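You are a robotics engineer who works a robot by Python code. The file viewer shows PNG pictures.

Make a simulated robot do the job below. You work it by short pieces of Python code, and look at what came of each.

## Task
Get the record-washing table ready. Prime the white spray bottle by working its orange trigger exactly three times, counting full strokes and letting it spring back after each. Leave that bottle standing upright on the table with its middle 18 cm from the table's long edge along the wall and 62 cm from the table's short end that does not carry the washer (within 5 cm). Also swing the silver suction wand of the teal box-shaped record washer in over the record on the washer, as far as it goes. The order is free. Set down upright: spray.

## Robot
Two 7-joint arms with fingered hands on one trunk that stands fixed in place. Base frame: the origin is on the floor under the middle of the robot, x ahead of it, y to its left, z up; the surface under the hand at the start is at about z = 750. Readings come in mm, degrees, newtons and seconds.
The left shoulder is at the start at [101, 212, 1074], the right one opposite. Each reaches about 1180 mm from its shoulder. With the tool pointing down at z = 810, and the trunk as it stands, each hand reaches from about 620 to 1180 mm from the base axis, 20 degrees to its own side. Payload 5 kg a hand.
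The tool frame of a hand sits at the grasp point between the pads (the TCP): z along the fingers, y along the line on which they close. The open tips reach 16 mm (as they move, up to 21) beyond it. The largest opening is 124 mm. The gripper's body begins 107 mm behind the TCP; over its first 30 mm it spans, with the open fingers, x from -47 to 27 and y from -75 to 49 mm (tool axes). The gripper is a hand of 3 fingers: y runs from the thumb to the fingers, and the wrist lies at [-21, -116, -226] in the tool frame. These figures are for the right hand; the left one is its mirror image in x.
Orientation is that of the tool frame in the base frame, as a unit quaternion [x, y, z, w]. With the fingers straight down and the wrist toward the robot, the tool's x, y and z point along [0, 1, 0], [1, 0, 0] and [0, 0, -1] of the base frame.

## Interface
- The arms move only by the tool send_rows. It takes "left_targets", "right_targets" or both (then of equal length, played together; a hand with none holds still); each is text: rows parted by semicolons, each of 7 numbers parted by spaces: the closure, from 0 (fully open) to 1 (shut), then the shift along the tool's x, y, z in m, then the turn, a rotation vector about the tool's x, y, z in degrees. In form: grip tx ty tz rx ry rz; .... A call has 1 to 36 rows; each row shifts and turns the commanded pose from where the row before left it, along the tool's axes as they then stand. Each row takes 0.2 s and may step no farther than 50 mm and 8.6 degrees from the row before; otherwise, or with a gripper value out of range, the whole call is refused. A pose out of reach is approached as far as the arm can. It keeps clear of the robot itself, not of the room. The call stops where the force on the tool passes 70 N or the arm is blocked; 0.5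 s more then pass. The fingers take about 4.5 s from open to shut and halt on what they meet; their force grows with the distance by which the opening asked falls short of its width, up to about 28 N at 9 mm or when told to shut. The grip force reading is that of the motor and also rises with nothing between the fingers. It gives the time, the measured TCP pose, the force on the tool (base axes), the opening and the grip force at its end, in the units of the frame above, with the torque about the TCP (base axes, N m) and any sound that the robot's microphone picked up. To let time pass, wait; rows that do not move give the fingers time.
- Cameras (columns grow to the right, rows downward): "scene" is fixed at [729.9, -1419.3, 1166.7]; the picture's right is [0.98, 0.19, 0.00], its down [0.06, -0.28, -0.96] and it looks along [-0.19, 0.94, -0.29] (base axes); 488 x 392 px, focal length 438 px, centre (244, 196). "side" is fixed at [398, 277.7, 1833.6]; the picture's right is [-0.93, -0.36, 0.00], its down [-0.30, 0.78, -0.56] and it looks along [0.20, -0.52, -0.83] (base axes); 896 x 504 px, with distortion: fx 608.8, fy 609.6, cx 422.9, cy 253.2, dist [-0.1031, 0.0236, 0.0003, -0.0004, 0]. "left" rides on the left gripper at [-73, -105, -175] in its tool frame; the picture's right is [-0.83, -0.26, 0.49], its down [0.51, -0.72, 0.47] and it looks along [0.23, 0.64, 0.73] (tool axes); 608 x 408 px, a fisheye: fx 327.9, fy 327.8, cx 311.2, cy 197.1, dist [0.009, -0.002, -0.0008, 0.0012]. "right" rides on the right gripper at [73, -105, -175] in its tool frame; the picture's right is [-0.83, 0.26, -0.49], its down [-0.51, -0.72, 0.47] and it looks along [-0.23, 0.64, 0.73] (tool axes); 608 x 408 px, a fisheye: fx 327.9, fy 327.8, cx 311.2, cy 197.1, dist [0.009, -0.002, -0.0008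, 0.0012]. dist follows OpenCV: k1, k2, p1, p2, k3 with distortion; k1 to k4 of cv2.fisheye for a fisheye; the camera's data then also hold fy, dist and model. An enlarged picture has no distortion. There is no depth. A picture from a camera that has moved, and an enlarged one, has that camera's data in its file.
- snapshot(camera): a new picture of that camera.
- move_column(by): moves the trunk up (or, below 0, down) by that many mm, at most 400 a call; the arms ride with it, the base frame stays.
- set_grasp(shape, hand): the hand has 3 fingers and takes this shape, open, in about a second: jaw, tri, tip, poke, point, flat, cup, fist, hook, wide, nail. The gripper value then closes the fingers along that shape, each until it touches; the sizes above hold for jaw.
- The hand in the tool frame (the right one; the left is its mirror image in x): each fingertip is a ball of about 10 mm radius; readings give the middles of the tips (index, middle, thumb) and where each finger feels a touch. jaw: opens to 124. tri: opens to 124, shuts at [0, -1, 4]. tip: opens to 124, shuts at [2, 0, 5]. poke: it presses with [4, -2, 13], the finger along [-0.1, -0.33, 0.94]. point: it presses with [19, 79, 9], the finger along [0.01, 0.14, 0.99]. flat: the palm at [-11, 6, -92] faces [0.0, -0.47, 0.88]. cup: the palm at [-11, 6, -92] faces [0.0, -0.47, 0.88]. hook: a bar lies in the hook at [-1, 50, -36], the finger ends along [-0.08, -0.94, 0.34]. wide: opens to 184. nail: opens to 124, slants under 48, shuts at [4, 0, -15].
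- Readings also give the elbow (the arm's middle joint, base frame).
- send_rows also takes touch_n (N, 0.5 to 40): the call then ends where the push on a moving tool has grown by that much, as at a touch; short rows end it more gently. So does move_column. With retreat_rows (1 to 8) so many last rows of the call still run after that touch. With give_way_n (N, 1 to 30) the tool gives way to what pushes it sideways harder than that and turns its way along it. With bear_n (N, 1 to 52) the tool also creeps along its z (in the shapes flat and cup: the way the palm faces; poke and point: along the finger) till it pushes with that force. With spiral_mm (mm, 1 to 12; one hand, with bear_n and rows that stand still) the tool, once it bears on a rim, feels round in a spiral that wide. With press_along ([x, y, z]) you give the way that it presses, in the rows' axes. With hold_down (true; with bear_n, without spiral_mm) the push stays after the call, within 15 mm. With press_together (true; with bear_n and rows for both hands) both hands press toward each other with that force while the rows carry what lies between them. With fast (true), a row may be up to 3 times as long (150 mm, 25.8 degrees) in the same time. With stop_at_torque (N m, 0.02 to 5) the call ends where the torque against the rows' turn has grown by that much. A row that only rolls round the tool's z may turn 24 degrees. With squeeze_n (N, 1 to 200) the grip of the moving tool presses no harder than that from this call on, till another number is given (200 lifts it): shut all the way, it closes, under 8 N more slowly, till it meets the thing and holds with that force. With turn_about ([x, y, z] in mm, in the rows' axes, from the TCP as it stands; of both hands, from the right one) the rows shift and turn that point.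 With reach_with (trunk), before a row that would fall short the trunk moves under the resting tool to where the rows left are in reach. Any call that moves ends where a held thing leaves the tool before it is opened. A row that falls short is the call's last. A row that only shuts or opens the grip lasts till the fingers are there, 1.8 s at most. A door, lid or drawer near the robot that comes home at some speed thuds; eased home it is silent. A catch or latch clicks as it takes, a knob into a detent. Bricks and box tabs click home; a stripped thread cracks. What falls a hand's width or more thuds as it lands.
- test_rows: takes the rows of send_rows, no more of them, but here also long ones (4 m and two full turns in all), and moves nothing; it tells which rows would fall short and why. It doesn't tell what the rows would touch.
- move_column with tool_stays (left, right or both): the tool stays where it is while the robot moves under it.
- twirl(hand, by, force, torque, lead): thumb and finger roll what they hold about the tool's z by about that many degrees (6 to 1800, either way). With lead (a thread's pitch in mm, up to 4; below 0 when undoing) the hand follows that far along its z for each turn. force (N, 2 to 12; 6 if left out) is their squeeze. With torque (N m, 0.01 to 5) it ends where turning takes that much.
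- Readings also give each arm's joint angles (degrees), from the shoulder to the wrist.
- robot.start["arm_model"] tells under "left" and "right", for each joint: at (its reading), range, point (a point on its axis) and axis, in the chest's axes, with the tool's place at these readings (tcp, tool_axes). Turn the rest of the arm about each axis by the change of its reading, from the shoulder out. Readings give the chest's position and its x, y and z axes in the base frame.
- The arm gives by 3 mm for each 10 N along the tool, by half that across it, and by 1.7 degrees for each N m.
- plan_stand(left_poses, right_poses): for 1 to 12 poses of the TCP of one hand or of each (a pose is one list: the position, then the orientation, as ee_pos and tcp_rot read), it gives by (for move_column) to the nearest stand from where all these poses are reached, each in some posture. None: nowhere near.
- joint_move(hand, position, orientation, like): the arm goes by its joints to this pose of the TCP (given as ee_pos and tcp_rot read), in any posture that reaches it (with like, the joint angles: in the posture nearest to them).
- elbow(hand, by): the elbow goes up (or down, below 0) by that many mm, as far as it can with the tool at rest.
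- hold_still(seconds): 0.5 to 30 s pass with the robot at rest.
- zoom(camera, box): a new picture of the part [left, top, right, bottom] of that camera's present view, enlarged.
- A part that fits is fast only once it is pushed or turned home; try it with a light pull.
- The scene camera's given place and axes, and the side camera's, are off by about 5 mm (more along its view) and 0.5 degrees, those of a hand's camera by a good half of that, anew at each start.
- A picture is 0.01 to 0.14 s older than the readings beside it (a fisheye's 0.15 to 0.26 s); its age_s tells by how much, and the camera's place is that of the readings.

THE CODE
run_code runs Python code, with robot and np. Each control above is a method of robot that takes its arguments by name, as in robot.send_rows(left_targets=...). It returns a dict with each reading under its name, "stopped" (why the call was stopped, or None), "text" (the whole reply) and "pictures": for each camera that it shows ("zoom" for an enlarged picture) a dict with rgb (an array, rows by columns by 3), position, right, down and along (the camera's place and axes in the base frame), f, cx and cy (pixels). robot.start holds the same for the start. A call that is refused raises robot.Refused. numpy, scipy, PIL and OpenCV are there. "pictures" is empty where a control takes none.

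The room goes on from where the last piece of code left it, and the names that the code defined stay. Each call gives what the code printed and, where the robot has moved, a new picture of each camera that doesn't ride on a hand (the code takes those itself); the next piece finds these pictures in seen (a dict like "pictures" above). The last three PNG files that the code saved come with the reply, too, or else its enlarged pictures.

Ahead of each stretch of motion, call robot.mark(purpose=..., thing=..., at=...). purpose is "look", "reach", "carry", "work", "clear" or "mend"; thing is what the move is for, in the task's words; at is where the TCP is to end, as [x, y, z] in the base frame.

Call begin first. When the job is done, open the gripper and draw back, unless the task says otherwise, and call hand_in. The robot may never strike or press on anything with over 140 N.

Request:
begin()

```text
The code runs in /workdir/runs/start0.
time_s: 0.0
left_ee_pos: [821.3, 172.9, 1181.5]
left_tcp_rot: [0.707, 0.707, 0.0, 0.0]
left_force: [0.0, -0.2, -0.1]
left_moment: [0.02, 0.03, 0.01]
left_opening: 123.8
left_grip_force: 0.0
left_shape: jaw
left_fingertips: [[-8.9, 71.4, 4.2], [15.7, 72.3, 4.7], [0.5, -71.1, 2.1]]
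left_joint angles: [122.0, 28.5, -37.3, 92.3, 51.1, -115.2, 37.5]
left_elbow: [532.4, 419.5, 1066.4]
right_ee_pos: [624.3, -548.3, 1127.3]
right_tcp_rot: [0.707, 0.707, 0.0, 0.0]
right_force: [-0.6, -0.3, -0.9]
right_moment: [-0.01, 0.01, 0.03]
right_opening: 123.8
right_grip_force: 0.0
right_shape: jaw
right_fingertips: [[9.7, 71.1, 3.8], [-15.4, 71.8, 4.7], [-0.3, -72.9, 1.7]]
right_joint angles: [42.6, 98.5, 22.5, 106.2, 94.6, -79.4, 19.6]
right_elbow: [126.8, -684.4, 1163.2]
trunk travel left (down, up): [-263.0, 301.0]
chest position: [84.8, -0.3, 1087.0]
chest axes: [[0.8013, 0.0, -0.5983], [0.0, 1.0, 0.0], [0.5983, 0.0, 0.8013]]
at 0 s; pictures: scene, side
```

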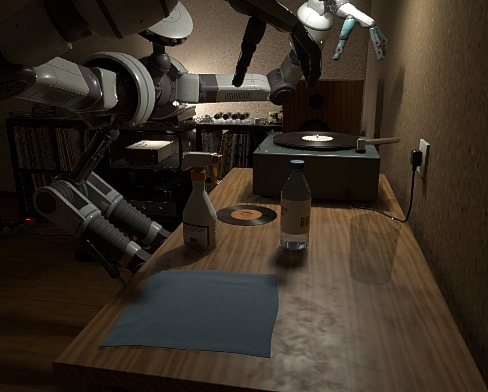

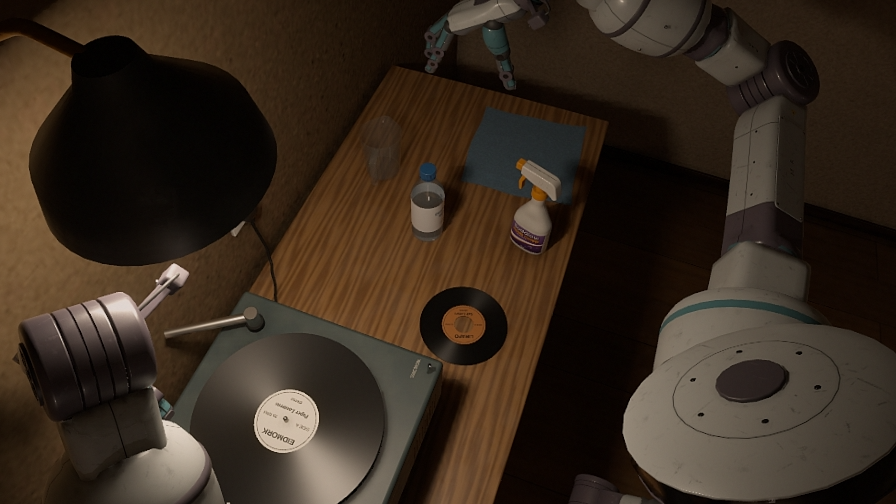

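```python
import json
print(robot.start.keys())
print(robot.start['arm_model'])
for k,p in robot.start['pictures'].items():
    print(k,{a:(b if a!='rgb' else b.shape) for a,b in p.items()})
from PIL import Image
def save(p,name,gain=1.0,gamma=0.6):
    a=p['rgb'].astype(float)/255
    a=np.clip(a*gain,0,1)**gamma
    Image.fromarray((a*255).astype(np.uint8)).save(name)
z1=robot.zoom(camera='scene',box=[160,135,260,265])['pictures']['zoom']
z2=robot.zoom(camera='side',box=[480,145,600,265])['pictures']['zoom']
z3=robot.zoom(camera='side',box=[140,250,320,400])['pictures']['zoom']
for i,z in enumerate([z1,z2,z3]):
    print({a:(b if a!='rgb' else b.shape) for a,b in z.items()})
    save(z,f'z{i}.png')
```

```text
dict_keys(['stopped', 'text', 'time_s', 'left_ee_pos', 'left_tcp_rot', 'left_force', 'left_moment', 'left_opening', 'left_grip_force', 'left_shape', 'left_fingertips', 'left_joint angles', 'left_elbow', 'right_ee_pos', 'right_tcp_rot', 'right_force', 'right_moment', 'right_opening', 'right_grip_force', 'right_shape', 'right_fingertips', 'right_joint angles', 'right_elbow', 'trunk travel left (down, up)', 'chest position', 'chest axes', 'pictures', 'arm_model'])
{'left': {'at': [122.01, 28.47, -37.27, 92.34, 51.1, -115.17, 37.52], 'range': [[-66.0, 170.0], [-23.0, 147.0], [-147.0, 147.0], [2.0, 144.0], [-164.0, 164.0], [-115.0, 115.0], [-172.0, 172.0]], 'point': [[20.0, 127.9, 0.0], [20.0, 211.7, 0.0], [127.0, 280.1, 66.9], [370.2, 420.7, 252.6], [367.4, 359.1, 384.7], [305.2, 193.6, 627.4], [358.0, 193.6, 612.0]], 'axis': [[0.0, -1.0, 0.0], [-0.53, 0.0, 0.848], [-0.7454, -0.4768, -0.4659], [0.6427, -0.6995, -0.3124], [0.2073, 0.5513, -0.8081], [-0.1705, -0.7931, -0.5848], [-0.96, -0.0001, 0.28]], 'slides': [False, False, False, False, False, False, False], 'tcp':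 [532.9, 172.2, 516.0], 'tool_axes': [[0.0, 1.0, 0.0001], [0.8013, 0.0, 0.5982], [0.5982, 0.0001, -0.8013]]}, 'right': {'at': [42.57, 98.55, 22.53, 106.16, 94.62, -79.43, 19.61], 'range': [[-66.0, 170.0], [-23.0, 147.0], [-147.0, 147.0], [2.0, 144.0], [-164.0, 164.0], [-115.0, 115.0], [-172.0, 172.0]], 'point': [[20.0, -128.0, 0.0], [20.0, -211.7, 0.0], [5.6, -353.7, 15.7], [-12.9, -682.8, 84.8], [49.4, -669.7, 216.0], [180.0, -570.6, 467.6], [232.8, -570.6, 452.2]], 'axis': [[0.0, -1.0, 0.0], [-0.7365, 0.0, -0.6765], [-0.1006, -0.9889, 0.1095], [-0.9001, 0.1373, 0.4135], [0.4351, 0.3299, 0.8378], [0.0938, -0.942, 0.3222], [0.9601, 0.0, -0.2798]], 'slides': [False, False, False, False, False, False, False], 'tcp': [407.7, -549.3, 356.2], 'tool_axes': [[0.0, 1.0, 0.0], [0.8012, -0.0001, 0.5984], [0.5984, 0.0, -0.8012]]}}
scene {'position': array([  729.9, -1419.3,  1166.7]), 'right': array([0.981 , 0.1938, 0.    ]), 'down': array([ 0.0558, -0.2822, -0.9577]), 'along': array([-0.1856,  0.9396, -0.2876]), 'f': 438.2, 'cx': 244.0, 'cy': 196.0, 'age_s': 0.079, 'rgb': (392, 488, 3)}
right {'position': array([ 519.2, -476.8, 1303.1]), 'right': array([ 0.2624, -0.8292,  0.4935]), 'down': array([-0.7213, -0.5083, -0.4705]), 'along': array([ 0.6411, -0.2325, -0.7315]), 'f': 327.9, 'cx': 311.2, 'cy': 197.1, 'fy': 327.8, 'dist': array([ 0.009 , -0.002 , -0.0008,  0.0012]), 'model': 'fisheye', 'age_s': 0.197, 'rgb': (408, 608, 3)}
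left {'position': array([ 716.3,   97.9, 1356.5]), 'right': array([-0.2621, -0.8296, -0.493 ]), 'down': array([-0.722 ,  0.5075, -0.4702]), 'along': array([ 0.6403,  0.2328, -0.7321]), 'f': 327.9, 'cx': 311.2, 'cy': 197.1, 'fy': 327.8, 'dist': array([ 0.009 , -0.002 , -0.0008,  0.0012]), 'model': 'fisheye', 'age_s': 0.236, 'rgb': (408, 608, 3)}
side {'position': array([ 398. ,  277.7, 1833.6]), 'right': array([-0.9326, -0.3609,  0.    ]), 'down': array([-0.3001,  0.7756, -0.5552]), 'along': array([ 0.2004, -0.5178, -0.8317]), 'f': 608.8, 'cx': 422.9, 'cy': 253.2, 'fy': 609.6, 'dist': array([-0.1031,  0.0236,  0.0003, -0.0004,  0.    ]), 'model': 'radial', 'age_s': 0.066, 'rgb': (504, 896, 3)}
{'position': array([  729.9, -1419.3,  1166.7]), 'right': array([0.981 , 0.1938, 0.    ]), 'down': array([ 0.0558, -0.2822, -0.9577]), 'along': array([-0.1856,  0.9396, -0.2876]), 'f': 1321.4, 'cx': 346.5, 'cy': 183.9, 'age_s': 0.079, 'rgb': (392, 488, 3)}
{'position': array([ 398. ,  277.7, 1833.6]), 'right': array([-0.9326, -0.3609,  0.    ]), 'down': array([-0.3001,  0.7756, -0.5552]), 'along': array([ 0.2004, -0.5178, -0.8317]), 'f': 2537.7, 'cx': -45.1, 'cy': 456.0, 'age_s': 0.066, 'rgb': (506, 896, 3)}
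{'position': array([ 398. ,  277.7, 1833.6]), 'right': array([-0.9326, -0.3609,  0.    ]), 'down': array([-0.3001,  0.7756, -0.5552]), 'along': array([ 0.2004, -0.5178, -0.8317]), 'f': 1998.9, 'cx': 1094.5, 'cy': 10.8, 'age_s': 0.066, 'rgb': (506, 896, 3)}
at 0 s; pictures: z0.png, z1.png, z2.png
```

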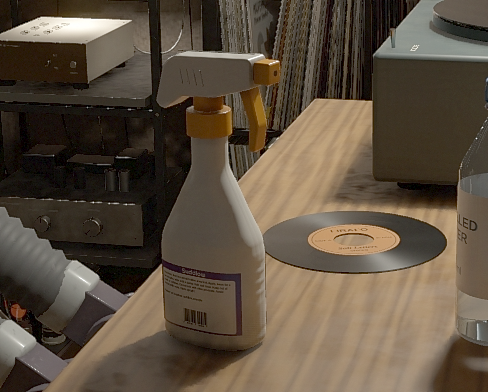

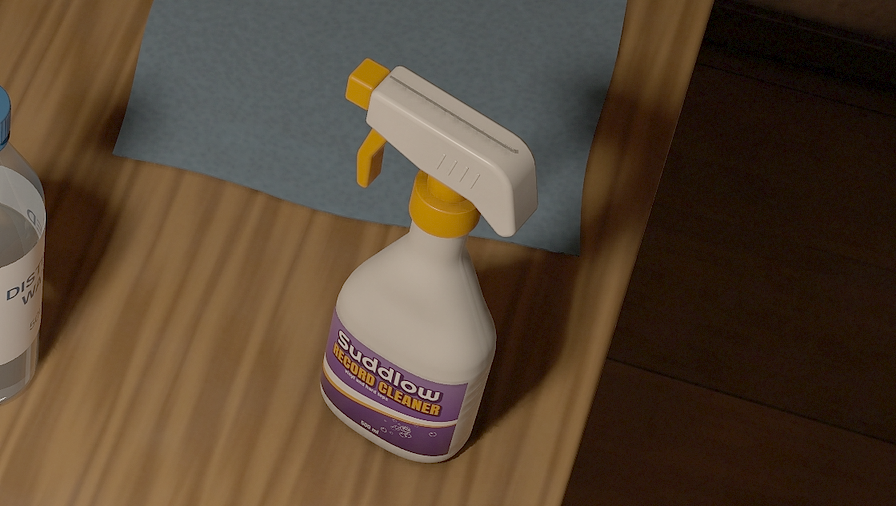

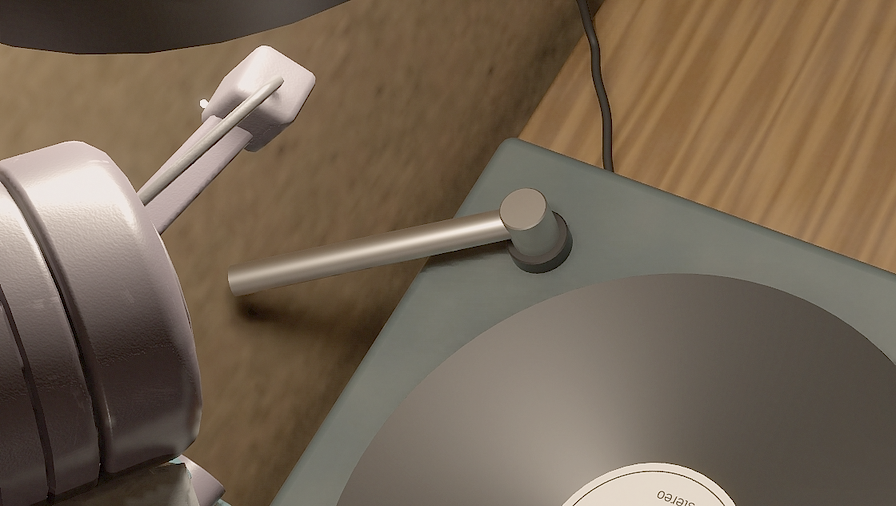

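```python
import cv2
def up(p,name,s=2,gamma=0.6,gain=1):
    a=np.clip(p['rgb'].astype(float)/255*gain,0,1)**gamma
    a=cv2.resize((a*255).astype(np.uint8),None,fx=s,fy=s,interpolation=cv2.INTER_CUBIC)
    Image.fromarray(a).save(name)
P0=robot.start['pictures']
up(P0['left'],'l.png');up(P0['right'],'r.png');up(P0['scene'],'s.png')
```

```text
at 0 s; pictures: l.png, r.png, s.png
```

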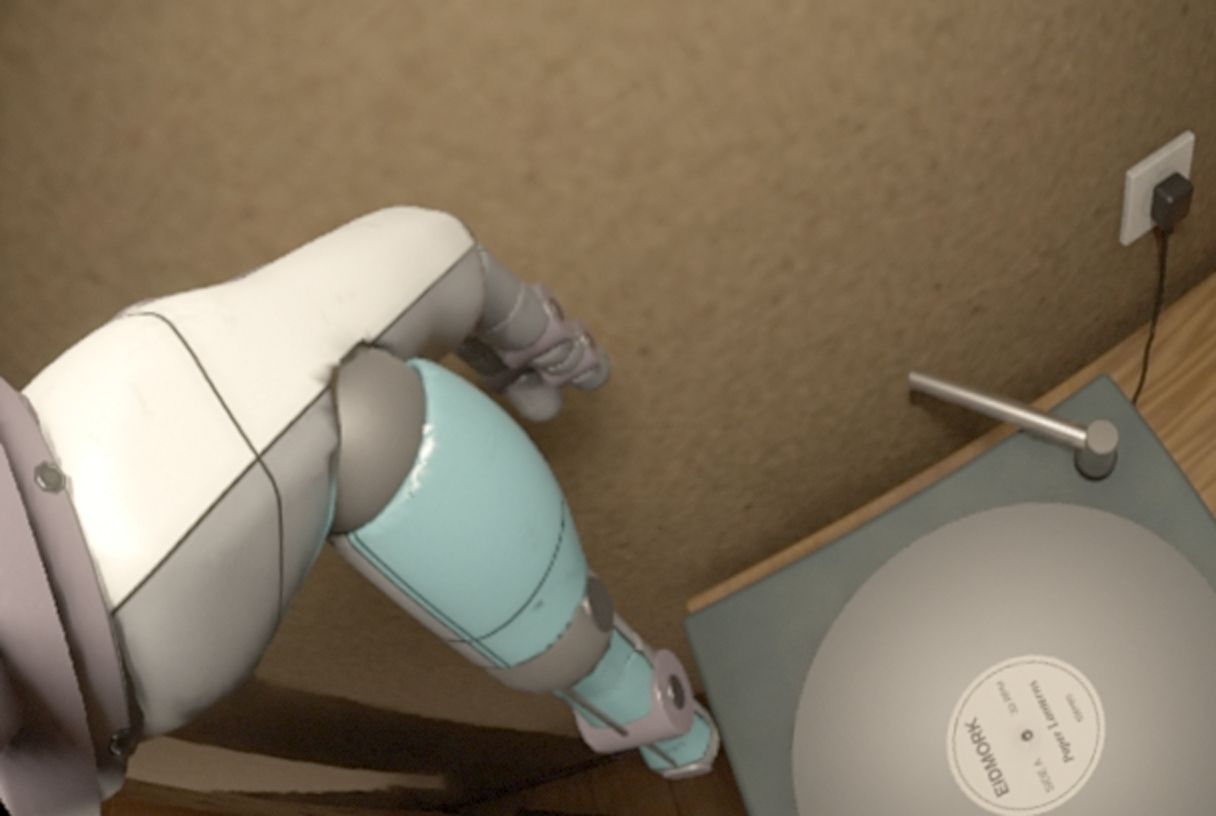

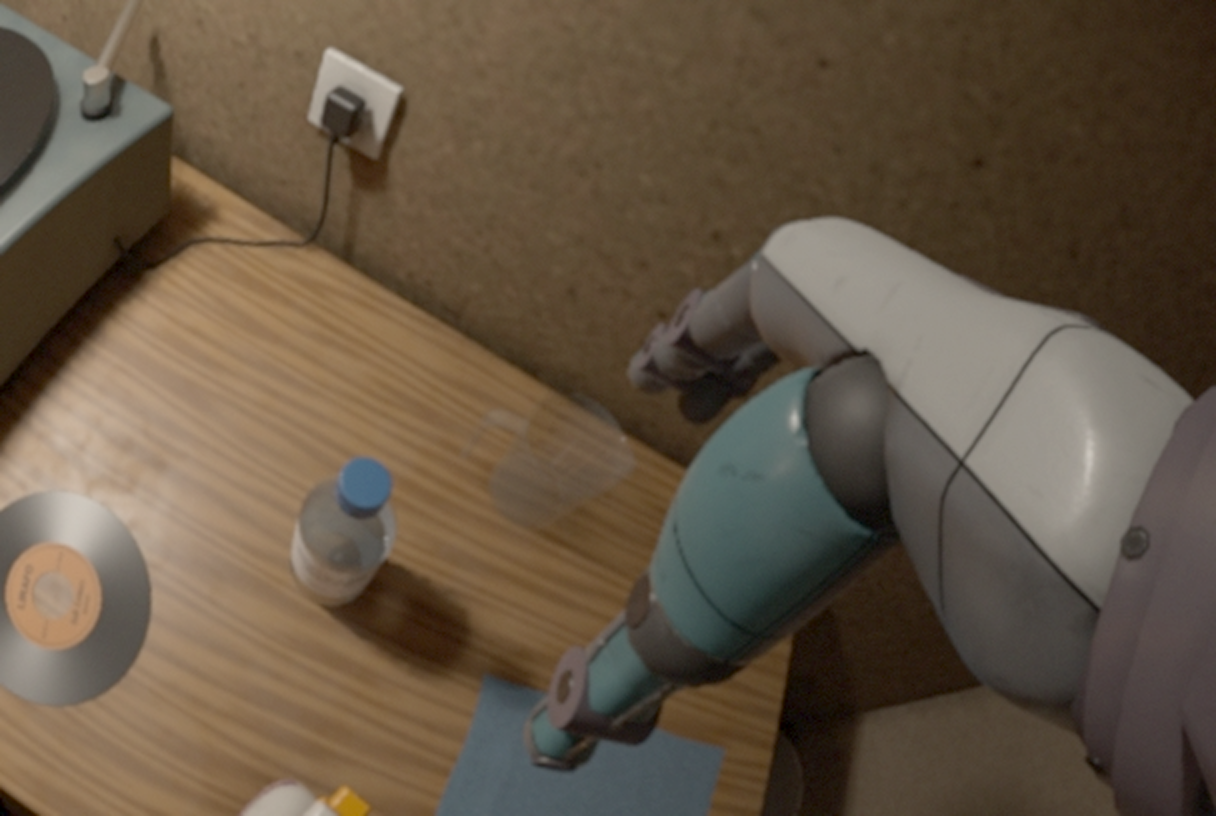

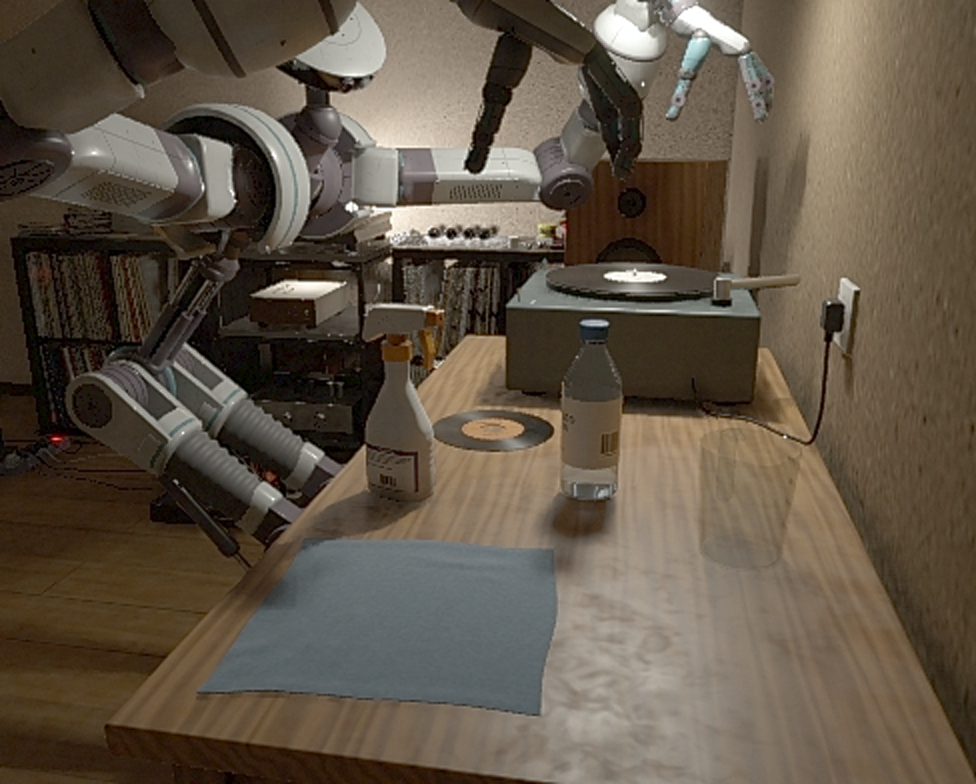

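```python
from scipy.spatial.transform import Rotation as Rot
np.set_printoptions(precision=1,suppress=True)
def KD(p):
    K=np.array([[p['f'],0,p['cx']],[0,p.get('fy',p['f']),p['cy']],[0,0,1.]])
    return K,(np.array(p['dist'],float) if 'dist' in p else None)
def Rc(p): return np.array([p['right'],p['down'],p['along']],float).T
def ray(p,u,v):
    K,D=KD(p); pt=np.array([[[u,v]]],float)
    if D is None: x=((u-K[0,2])/K[0,0],(v-K[1,2])/K[1,1])
    elif p['model']=='fisheye': x=cv2.fisheye.undistortPoints(pt,K,D)[0,0]
    else: x=cv2.undistortPoints(pt,K,D)[0,0]
    d=Rc(p)@np.array([x[0],x[1],1]); return np.array(p['position'],float),d/np.linalg.norm(d)
def onz(p,u,v,z):
    o,d=ray(p,u,v); return o+d*(z-o[2])/d[2]
def proj(p,X):
    X=np.atleast_2d(np.array(X,float)); c=(X-p['position'])@Rc(p); K,D=KD(p)
    if D is None: return np.c_[c[:,0]/c[:,2]*K[0,0]+K[0,2],c[:,1]/c[:,2]*K[1,1]+K[1,2]]
    if p['model']=='fisheye': return cv2.fisheye.projectPoints(c[None],np.zeros(3),np.zeros(3),K,D)[0][0]
    return cv2.projectPoints(c,np.zeros(3),np.zeros(3),K,D)[0][:,0]
def tri(*obs):
    A=np.zeros((3,3));b=np.zeros(3);rs=[]
    for p,u,v in obs:
        o,d=ray(p,u,v);M=np.eye(3)-np.outer(d,d);A+=M;b+=M@o;rs.append((o,M))
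    X=np.linalg.solve(A,b); return X,np.array([np.linalg.norm(M@(X-o)) for o,M in rs])
S=P0['scene'];D=P0['side'];L=P0['left'];R=P0['right']
print('corner near robot',tri((S,53,362.5),(D,607.5,122)))
print('side corner wall',onz(D,393,66,750), onz(D,607.5,122,750))
for uv in [(250,290),(320,180),(497,500),(550,320)]: print('side',uv,onz(D,*uv,750))
for uv in [(53,362.5),(200,380),(488,390),(385,175),(234,167.5),(440,290)]: print('scene',uv,onz(S,*uv,750))
for uv in [(88,78),(342,233),(396,320),(383,405)]: print('right',uv,onz(R,*uv,750))
print('nozzle',tri((z1,276,71),(z2,354,86)))
print('trigger tip',tri((z1,258,150),(z2,364,185)))
print('wand pivot top',tri((z3,523,208),(L,550.5,217.5),(S,361,139.5),(R,48,37)))
print('wand end',tri((z3,234,281),(L,456,190.5),(S,398.5,140)))
print('spindle',tri((D,286,419),(L,513.5,367.5),(S,317,136)))
print('water cap',tri((D,428.5,169),(R,183,240.5),(S,297,161)))
print('7in',tri((D,463.5,324),(R,26.5,297),(S,246.5,214.5)))
```

```text
corner near robot (array([ 360.3, -943.4,  751.4]), array([6.4, 6.4]))
side corner wall [ 956.3 -939.1  750. ] [ 365.9 -940.   750. ]
side (250, 290) [ 960.4 -182.1  750. ]
side (320, 180) [ 957.6 -501.8  750. ]
side (497, 500) [358.1  29.6 750. ]
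side (550, 320) [ 363.4 -339.   750. ]
scene (53, 362.5) [ 351.3 -940.9  750. ]
scene (200, 380) [ 572.4 -935.   750. ]
scene (488, 390) [ 955.6 -879.1  750. ]
scene (385, 175) [949.5 331.4 750. ]
scene (234, 167.5) [338.5 344.2 750. ]
scene (440, 290) [ 954.  -603.1  750. ]
right (88, 78) [958.8 -60.9 750. ]
right (342, 233) [ 959.4 -752.3  750. ]
right (396, 320) [ 818.2 -947.6  750. ]
right (383, 405) [ 617.7 -954.8  750. ]
nozzle (array([ 504.9, -513.9,  971.1]), array([5.3, 5.3]))
trigger tip (array([ 490.4, -511.3,  910.8]), array([6., 6.]))
wand pivot top (array([832.3, -64.2, 945.2]), array([ 5.1,  4.9, 12.2, 10. ]))
wand end (array([946.2,  24.5, 940.9]), array([3.7, 1.6, 5.3]))
spindle (array([695.5,  74. , 936.1]), array([3.5, 6.6, 9.7]))
water cap (array([ 665.7, -458.2,  958.4]), array([6.8, 5.3, 5.9]))
7in (array([ 518.3, -270.9,  757.3]), array([6.7, 6.7, 9. ]))
at 0 s; pictures: none, as the robot has not moved
```

```python
def zoom(cam,box,name=None,gamma=0.6,s=1):
    z=robot.zoom(camera=cam,box=box)['pictures']['zoom']
    if name: up(z,name,s=s,gamma=gamma)
    return z
hs=zoom('scene',[172,143,232,191],'a.png',s=2)
hd=zoom('side',[500,152,580,212],'b.png')
hr=zoom('right',[100,340,202,408],'c.png',s=1.5)
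print(hs['f'],hd['f'],hr['f'])
```

```text
3564.2 5056.2 1146.5
at 0 s; pictures: a.png, b.png, c.png
```

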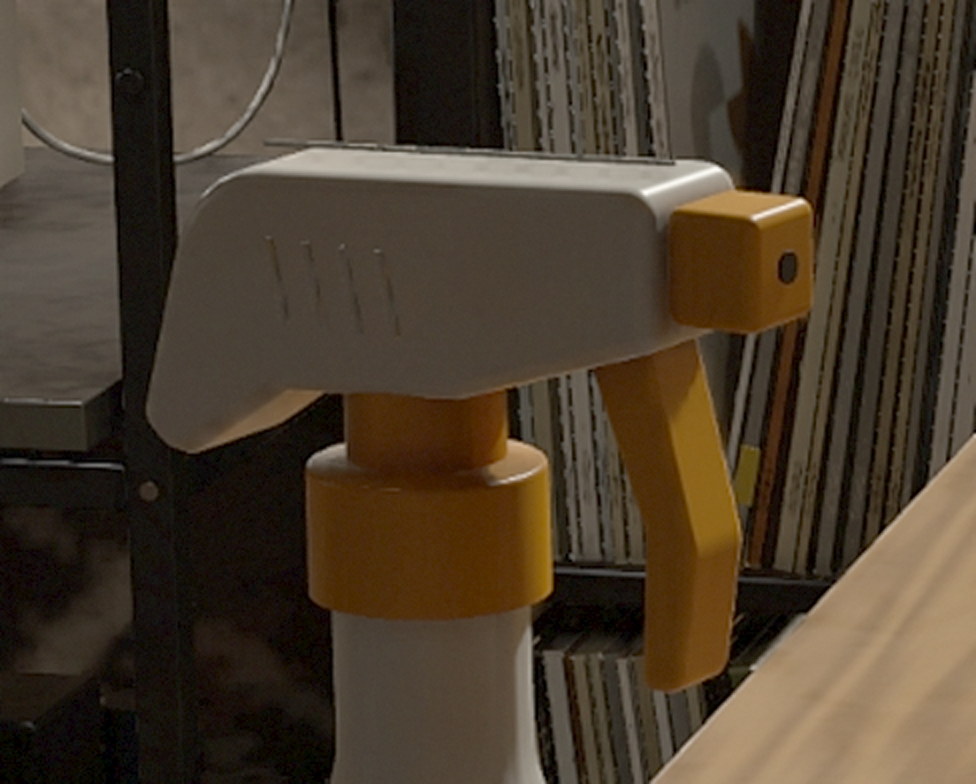

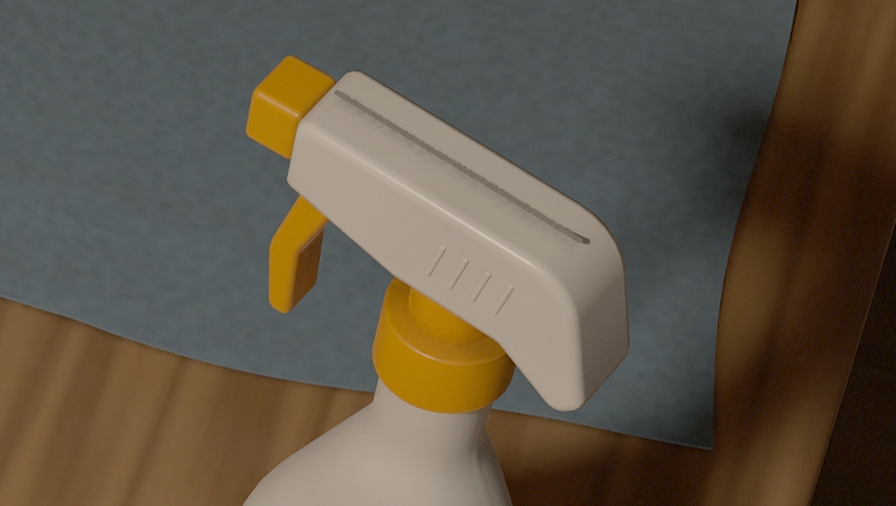

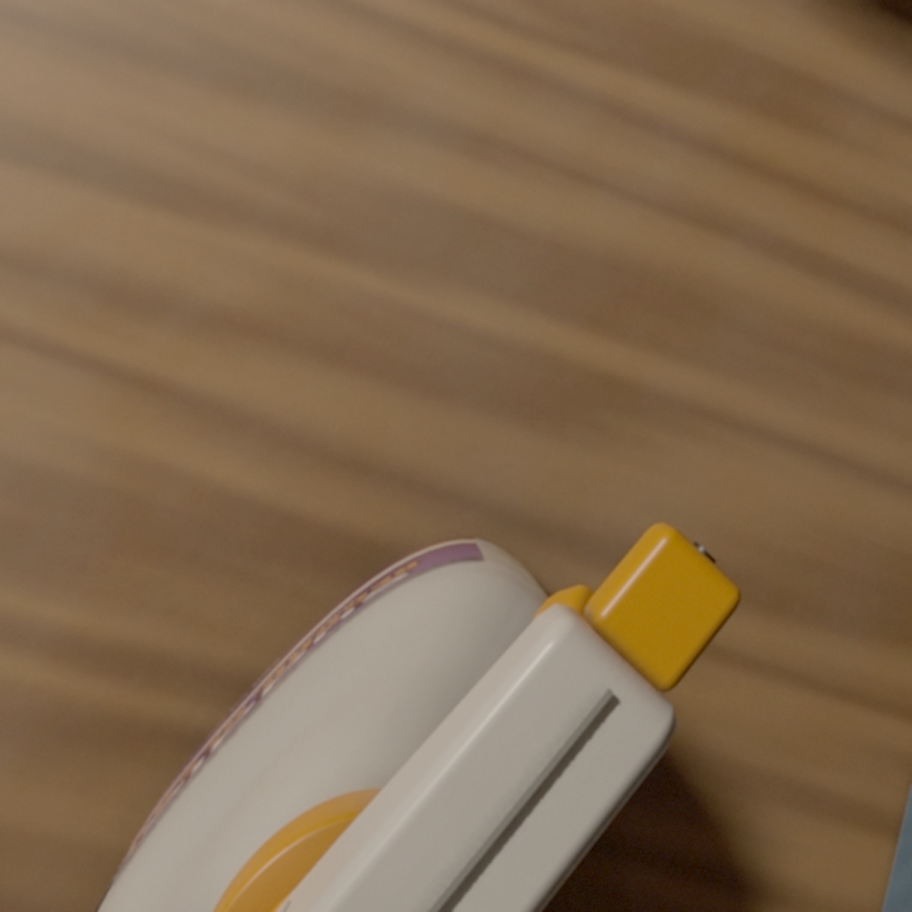

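```python
cams={'scene':S,'side':D,'left':L,'right':R}
marks={'pivot':[832,-64,945],'wandend':[946,24.5,941],'spindle':[695.5,74,936],'cap':[666,-458,958],
 'clothA':onz(D,464,178,750),'clothB':onz(D,487,108,750),'clothC':onz(D,585,126,750),'tcorner':[360,-943,750],'r7':[518,-271,752],'wcorner':onz(D,246,291,905)}
tiles={}
def sheet(names,fn,half=18,T=300):
    ims=[]
    for n in names:
        row=[]
        for c,p in cams.items():
            X=np.array(marks[n],float)
            u,v=proj(p,X)[0];H,W=p['rgb'].shape[:2]
            t=np.zeros((T,T,3),np.uint8)
            if (X-p['position'])@p['along']>50 and 3<u<W-3 and 0<v<H-3:
                h=half if c!='side' else half*1.3
                b=[max(0,u-h),max(0,v-h),min(W,u+h),min(H,v+h)]
                z=zoom(c,[int(x) for x in b])
                uu,vv=proj(z,X)[0]; hh=z['rgb'].shape[0]
                s=T/hh
                M=np.array([[s,0,T/2-s*uu],[0,s,T/2-s*vv]])
                a=(np.clip(z['rgb']/255.,0,1)**0.55*255).astype(np.uint8)
                t=cv2.warpAffine(a,M,(T,T),flags=cv2.INTER_AREA)
                tiles[n,c]=(z,s,uu,vv,T)
                cv2.drawMarker(t,(T//2,T//2),(0,255,0),cv2.MARKER_CROSS,8,1)
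            cv2.putText(t,n+' '+c,(3,14),0,0.45,(255,255,0),1)
            row.append(t)
        ims.append(np.hstack(row))
    Image.fromarray(np.vstack(ims)).save(fn)
sheet(['pivot','wandend','spindle'],'a.png')
sheet(['cap','clothA','clothB'],'b.png')
sheet(['tcorner','r7','wcorner'],'c.png')
```

```text
at 0 s; pictures: a.png, b.png, c.png
```

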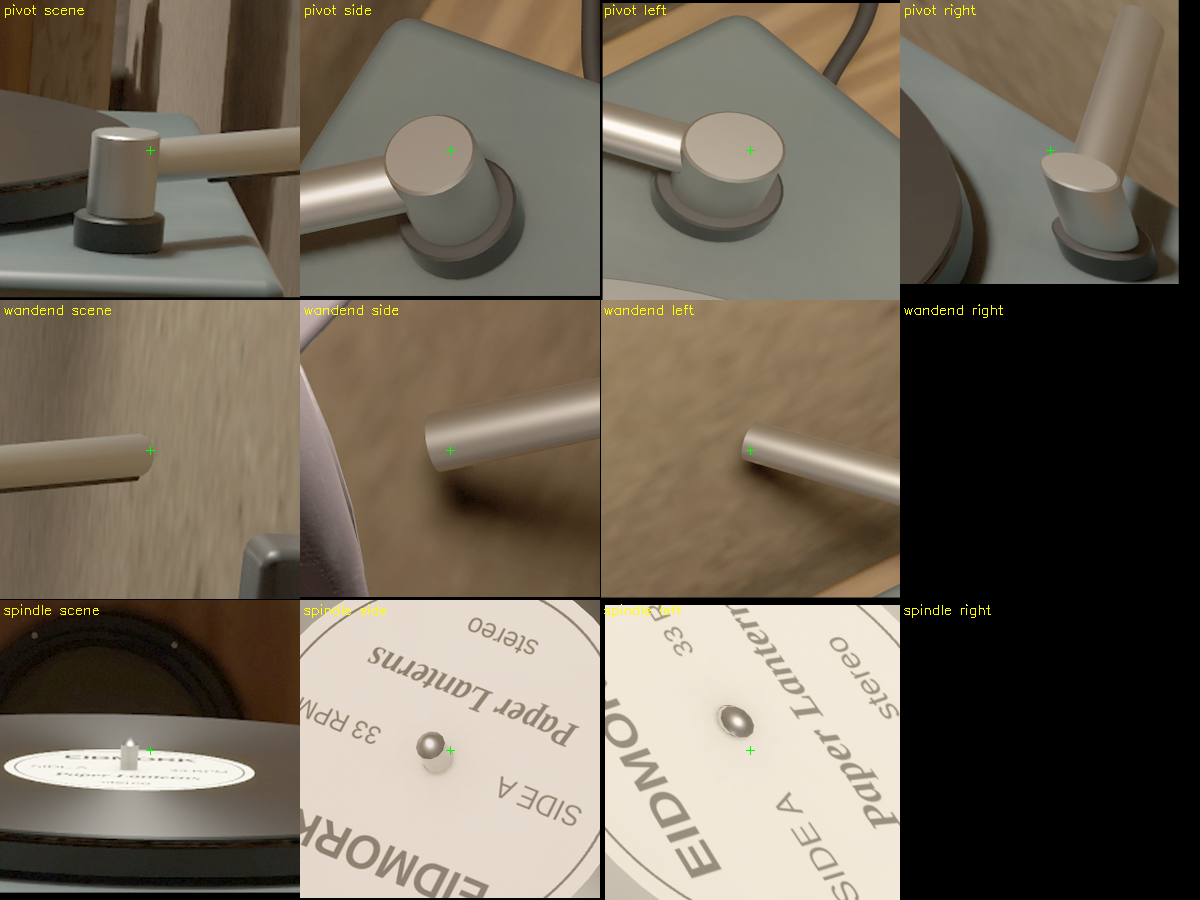

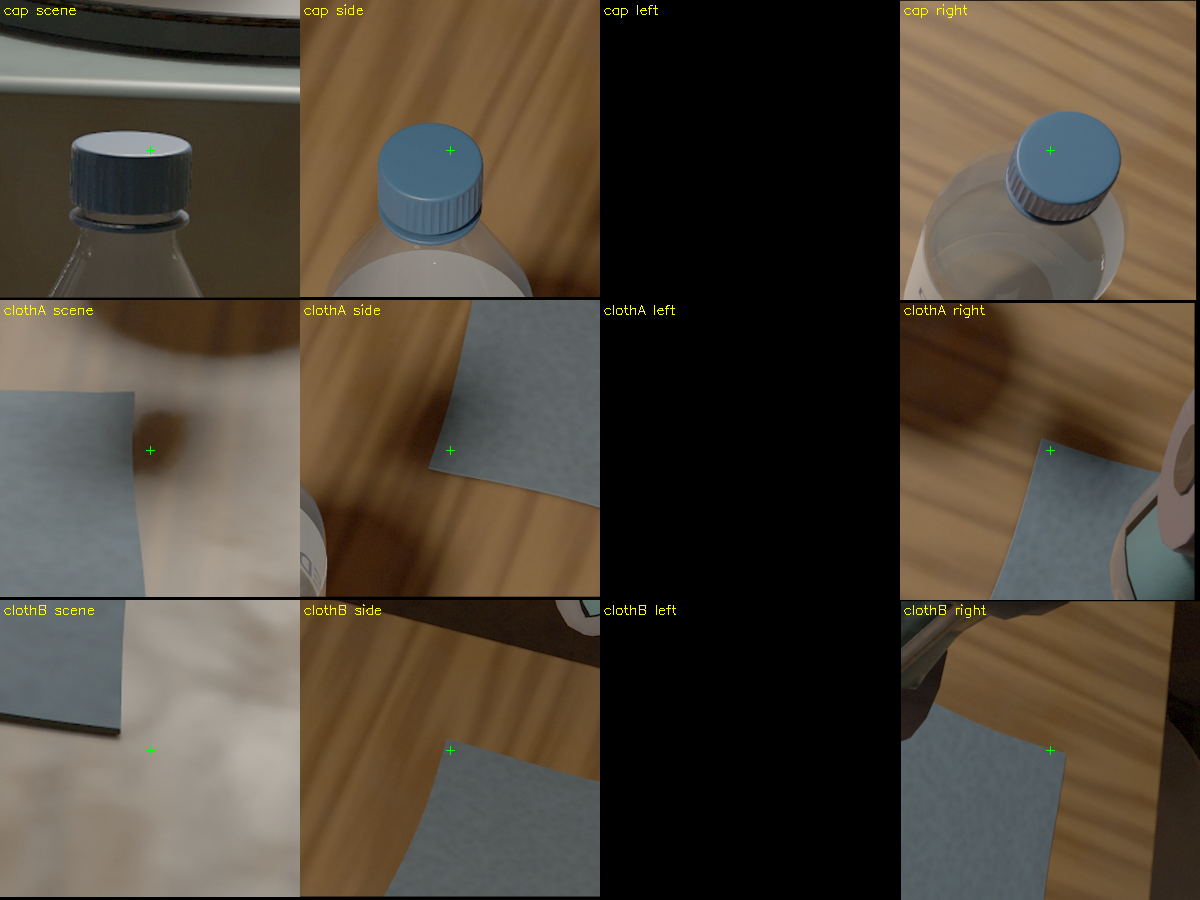

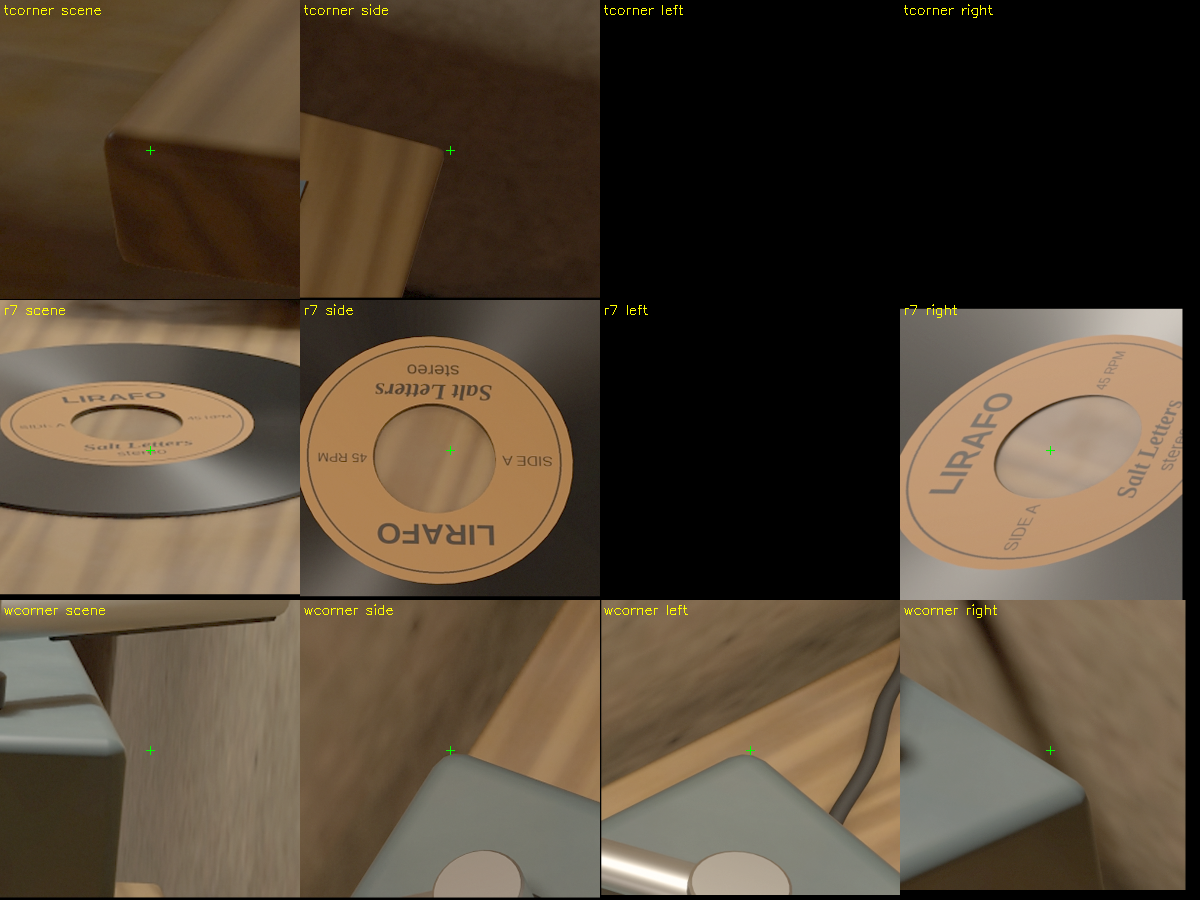

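```python
from scipy.optimize import least_squares
OBS=[] # (name,cam,pic,u,v,sigma_mm, toolR)
Rt0=Rot.from_quat([0.7071068,0.7071068,0,0]).as_matrix()
def addt(n,c,x,y,sg=0.5):
    z,s,uu,vv,T=tiles[n,c]; OBS.append((n,c,z,uu+(x%T-T/2)/s,vv+(y%T-T/2)/s,sg,Rt0))
def add(n,c,z,u,v,s=1,sg=0.5,Rt=Rt0): OBS.append((n,c,z,(u+.5)/s-.5,(v+.5)/s-.5,sg,Rt))
for a in [('pivot','scene',125,133),('pivot','side',429,154),('pivot','left',734.5,146),('pivot','right',1079,172),
 ('wandend','scene',141,454,1.5),('wandend','side',433,442),('wandend','left',748,441),
 ('spindle','scene',130,741,1),('spindle','side',430,744,1),('spindle','left',737,721,1),
 ('cap','scene',132,143),('cap','side',430,161),('cap','right',1068.5,157),
 ('clothA','scene',135,392),('clothA','side',429,468),('clothA','right',1042,438),
 ('clothB','scene',121,730),('clothB','side',446,739),('clothB','right',1066,754),
 ('tcorner','scene',104,134,2),('tcorner','side',447,149,2),
 ('r7','scene',126.5,422.5),('r7','side',434.5,458.5),('r7','right',1068,446)]: addt(*a)
add('rf','scene',hs,674,160,2);add('rf','side',hd,336,92);add('rf','right',hr,614,695,1.5)
add('rr','scene',hs,266,141,2);add('rr','side',hd,589,241)
add('noz','scene',hs,789,267,2);add('noz','right',hr,706,550,1.5)
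CN=['scene','side','left','right']
def corr(p,c,par,Rt=Rt0):
    v=par[CN.index(c)]; B=Rt if c in('left','right') else np.eye(3)
    dR=Rot.from_rotvec(np.radians(B@v[3:])).as_matrix()
    q=dict(p); q['position']=np.array(p['position'])+B@v[:3]
    for k in('right','down','along'): q[k]=dR@np.array(p[k])
    return q
KNOWN={}
def BA(verbose=True):
    global CAL,PTS
    names=sorted({o[0] for o in OBS})
    rays=[ray(o[2],o[3],o[4]) for o in OBS]
    X0=[KNOWN[n][0] if n in KNOWN else tri(*[(o[2],o[3],o[4]) for o in OBS if o[0]==n])[0] for n in names]
    def f(x):
        par=x[:24].reshape(4,6);X=x[24:].reshape(-1,3);r=[]
        for o,(c0,d) in zip(OBS,rays):
            v=par[CN.index(o[1])];B=o[6] if o[1] in('left','right') else np.eye(3)
            d2=Rot.from_rotvec(np.radians(B@v[3:])).apply(d)
            r+=list(np.cross(d2,X[names.index(o[0])]-c0-B@v[:3])/o[5])
        for i in range(4):
            k=1 if i<2 else 0.55
            r+=list(par[i,:3]/(4*k))+list(par[i,3:]/(0.35*k))
        r.append((X[names.index('r7')][2]-752)/2)
        for n,(Xk,sg) in KNOWN.items(): r+=list((X[names.index(n)]-Xk)/sg)
        return np.array(r)
    s=least_squares(f,np.r_[np.zeros(24),np.ravel(X0)])
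    CAL=s.x[:24].reshape(4,6);PTS=dict(zip(names,s.x[24:].reshape(-1,3)))
    if verbose:
        print(np.round(CAL,2).tolist());print('cost',s.cost)
        for n in names: print(n,PTS[n],[round(float(np.linalg.norm(s.fun[3*i:3*i+3])*o[5]),1) for i,o in enumerate(OBS) if o[0]==n])
BA()
```

```text
[[3.21, -2.9, -4.68, -0.19, -0.01, -0.4], [0.04, -1.88, -2.24, -0.12, 0.1, 0.06], [-1.37, -0.05, 0.44, 0.01, -0.07, 0.04], [2.82, -0.94, -3.09, -0.06, 0.07, -0.07]]
cost 9.171941893072017
cap [ 670.9 -459.8  951.3] [0.2, 0.3, 0.4]
clothA [ 649.  -619.6  751.3] [0.1, 0.3, 0.2]
clothB [ 669.7 -882.2  750.4] [0.1, 0.3, 0.2]
noz [ 511.6 -526.8  964.3] [0.4, 0.4]
pivot [835.8 -64.9 941.2] [0.2, 0.4, 0.2, 0.1]
r7 [ 520.4 -269.8  751.5] [0.2, 0.2, 0.2]
rf [ 494.8 -521.8  976.8] [0.2, 0.3, 0.2]
rr [ 431.3 -501.9  973.5] [0.5, 0.5]
spindle [701.   70.3 929.7] [0.1, 0.2, 0.3]
tcorner [ 360.9 -948.6  749.1] [0.1, 0.1]
wandend [955.6  18.9 929.9] [0.4, 0.2, 0.2]
at 0 s; pictures: none, as the robot has not moved
```

```python
C=lambda p,c,Rt=Rt0: corr(p,c,CAL,Rt)
hsC,hdC,hrC=C(hs,'scene'),C(hd,'side'),C(hr,'right')
a=onz(hrC,614/1.5,695/1.5,976);b=onz(hrC,443/1.5,910/1.5,976);print('dir right',np.degrees(np.arctan2(*(a-b)[1::-1])))
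a=onz(hdC,336,92,976);b=onz(hdC,589,241,976);print('dir side',np.degrees(np.arctan2(*(a-b)[1::-1])),a,b)
def rect(p,o,e1,e2,r1,r2,s=4,step=10,gamma=0.55):
    g1=np.arange(r1[0],r1[1],1/s);g2=np.arange(r2[1],r2[0],-1/s)
    A,B=np.meshgrid(g1,g2);X=np.array(o)+A[...,None]*np.array(e1)+B[...,None]*np.array(e2)
    uv=proj(p,X.reshape(-1,3)).reshape(*A.shape,2).astype(np.float32)
    im=cv2.remap((np.clip(p['rgb']/255.,0,1)**gamma*255).astype(np.uint8),uv[...,0],uv[...,1],cv2.INTER_CUBIC)
    ov=im.copy()
    for t in range(int(np.ceil(r1[0]/step)*step),int(r1[1]),step):
        x=int((t-r1[0])*s);cv2.line(ov,(x,0),(x,im.shape[0]),(0,255,255),1);cv2.putText(im,str(t),(x+2,12),0,0.4,(255,255,0),1);cv2.putText(ov,str(t),(x+2,12),0,0.4,(255,255,0),1)
    for t in range(int(np.ceil(r2[0]/step)*step),int(r2[1]),step):
        y=int((r2[1]-t)*s);cv2.line(ov,(0,y),(im.shape[1],y),(0,255,255),1);cv2.putText(im,str(t),(2,y-2),0,0.4,(255,255,0),1);cv2.putText(ov,str(t),(2,y-2),0,0.4,(255,255,0),1)
    return cv2.addWeighted(im,0.7,ov,0.3,0)
th=np.radians(-18.5);dB=np.array([np.cos(th),np.sin(th),0]);nB=np.array([-np.sin(th),np.cos(th),0]);Z=np.array([0,0,1.])
# collar axis
print('collar top centre',tri((hsC,428/2,460/2),(hdC,449,318)))
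cB=tri((hsC,428/2,460/2),(hdC,449,318))[0]*[1,1,0]
print((PTS['rf']-cB)@nB,(PTS['rr']-cB)@nB,(PTS['noz']-cB)@nB)
Image.fromarray(rect(hsC,cB,dB,Z,(-55,70),(890,990),s=8)).save('a.png')
Image.fromarray(np.hstack([rect(C(z1,'scene'),cB,dB,Z,(-70,70),(730,990),s=3.5,step=20),rect(C(z2,'side'),cB,dB,Z,(-70,70),(730,990),s=3.5,step=20)])).save('b.png')
Image.fromarray(rect(C(D,'side'),[0,0,750],[1,0,0],[0,1,0],(300,1050),(-1000,100),s=1,step=100)).save('c.png')
```

```text
dir right -17.718275648528046
dir side -19.110416304243355 [ 495.  -522.1  976. ] [ 430.7 -499.8  976. ]
collar top centre (array([ 455.9, -506.8,  930.7]), array([0.9, 0.9]))
-1.8906271312214677 -3.140824206130379 -1.3045007679054996
at 0 s; pictures: a.png, b.png, c.png
```

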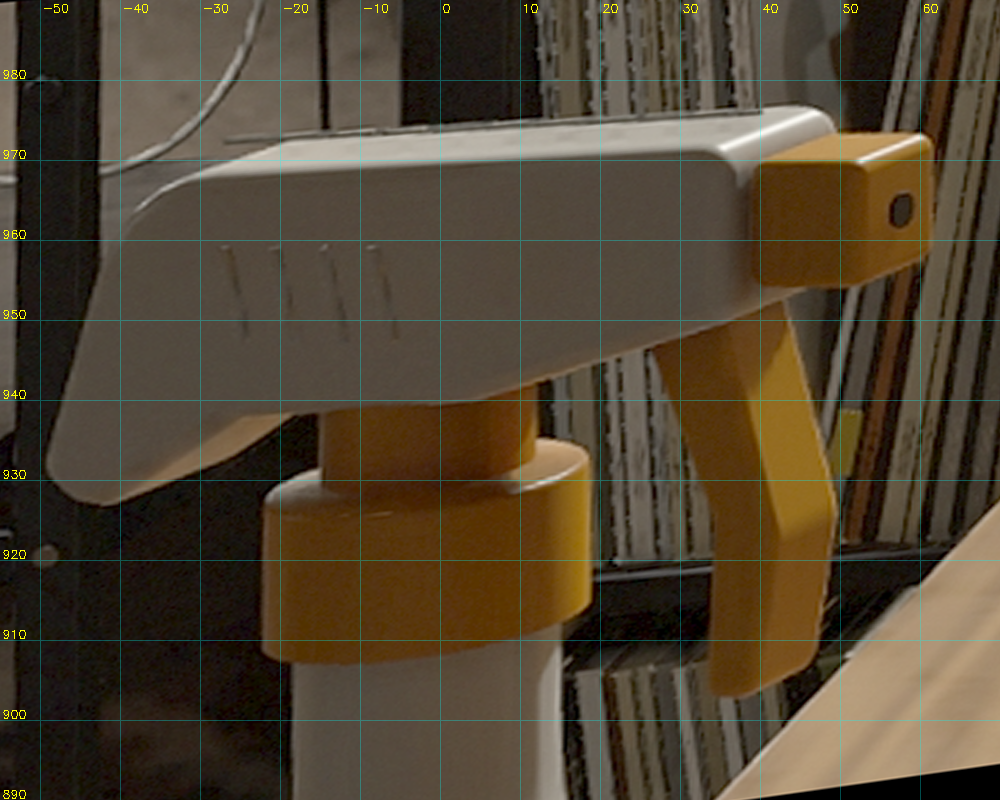

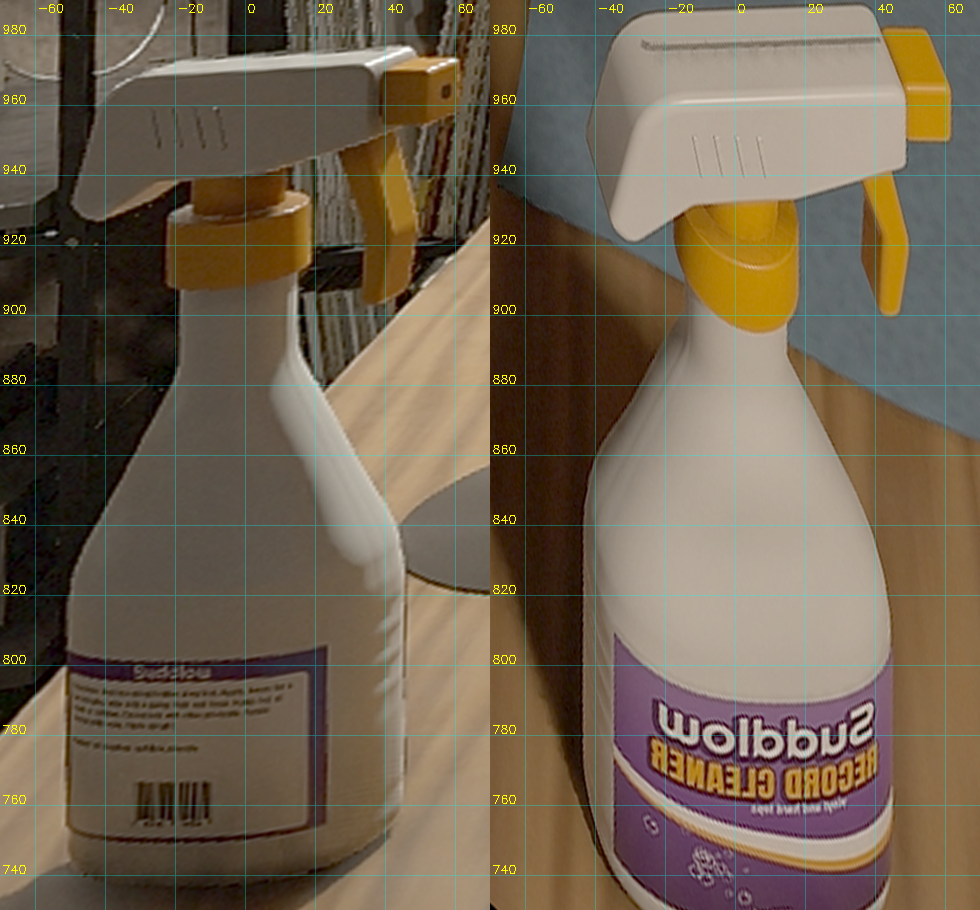

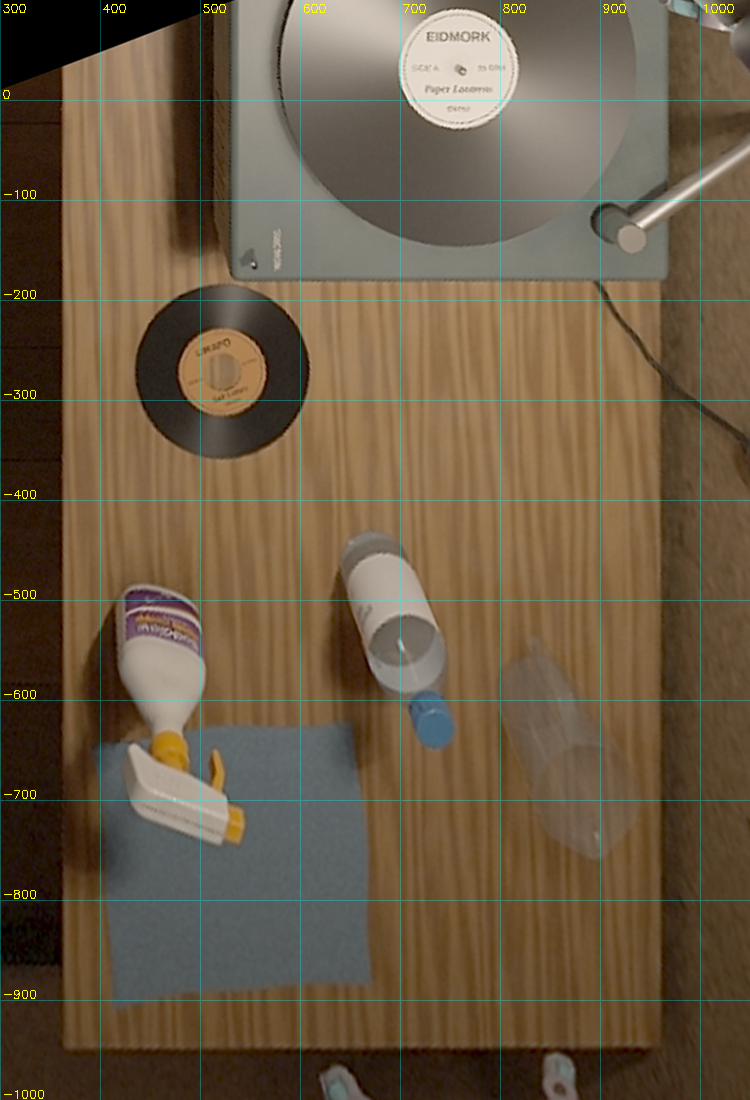

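```python
cB=np.array([455.2,-508.7,0])
Image.fromarray(np.vstack([np.hstack([rect(hsC,cB-11*nB,dB,Z,(-50,0),(895,980),s=6),rect(hsC,cB-5.5*nB,dB,Z,(10,65),(895,980),s=6)]),
 np.hstack([rect(hdC,cB+11*nB,dB,Z,(-50,0),(895,980),s=6),rect(hdC,cB+5.5*nB,dB,Z,(10,65),(895,980),s=6)])])).save('a.png')
Image.fromarray(rect(hrC,cB+972*Z,dB,nB,(-10,70),(-30,30),s=8)).save('b.png')
w=zoom('scene',[330,110,440,198],'c.png',s=2)
print('socket corners',tri((C(L,'left'),595,65.5),(C(R,'right'),201,44.5),(C(S,'scene'),428,144.5)),tri((C(L,'left'),563,86.5),(C(R,'right'),164,24),(C(S,'scene'),421,139)))
```

```text
socket corners (array([ 976.1, -300.3,  971.9]), array([0.6, 0.4, 0.9])) (array([ 976.3, -217.1,  971.5]), array([1.8, 1.1, 1.9]))
at 0 s; pictures: a.png, b.png, c.png
```

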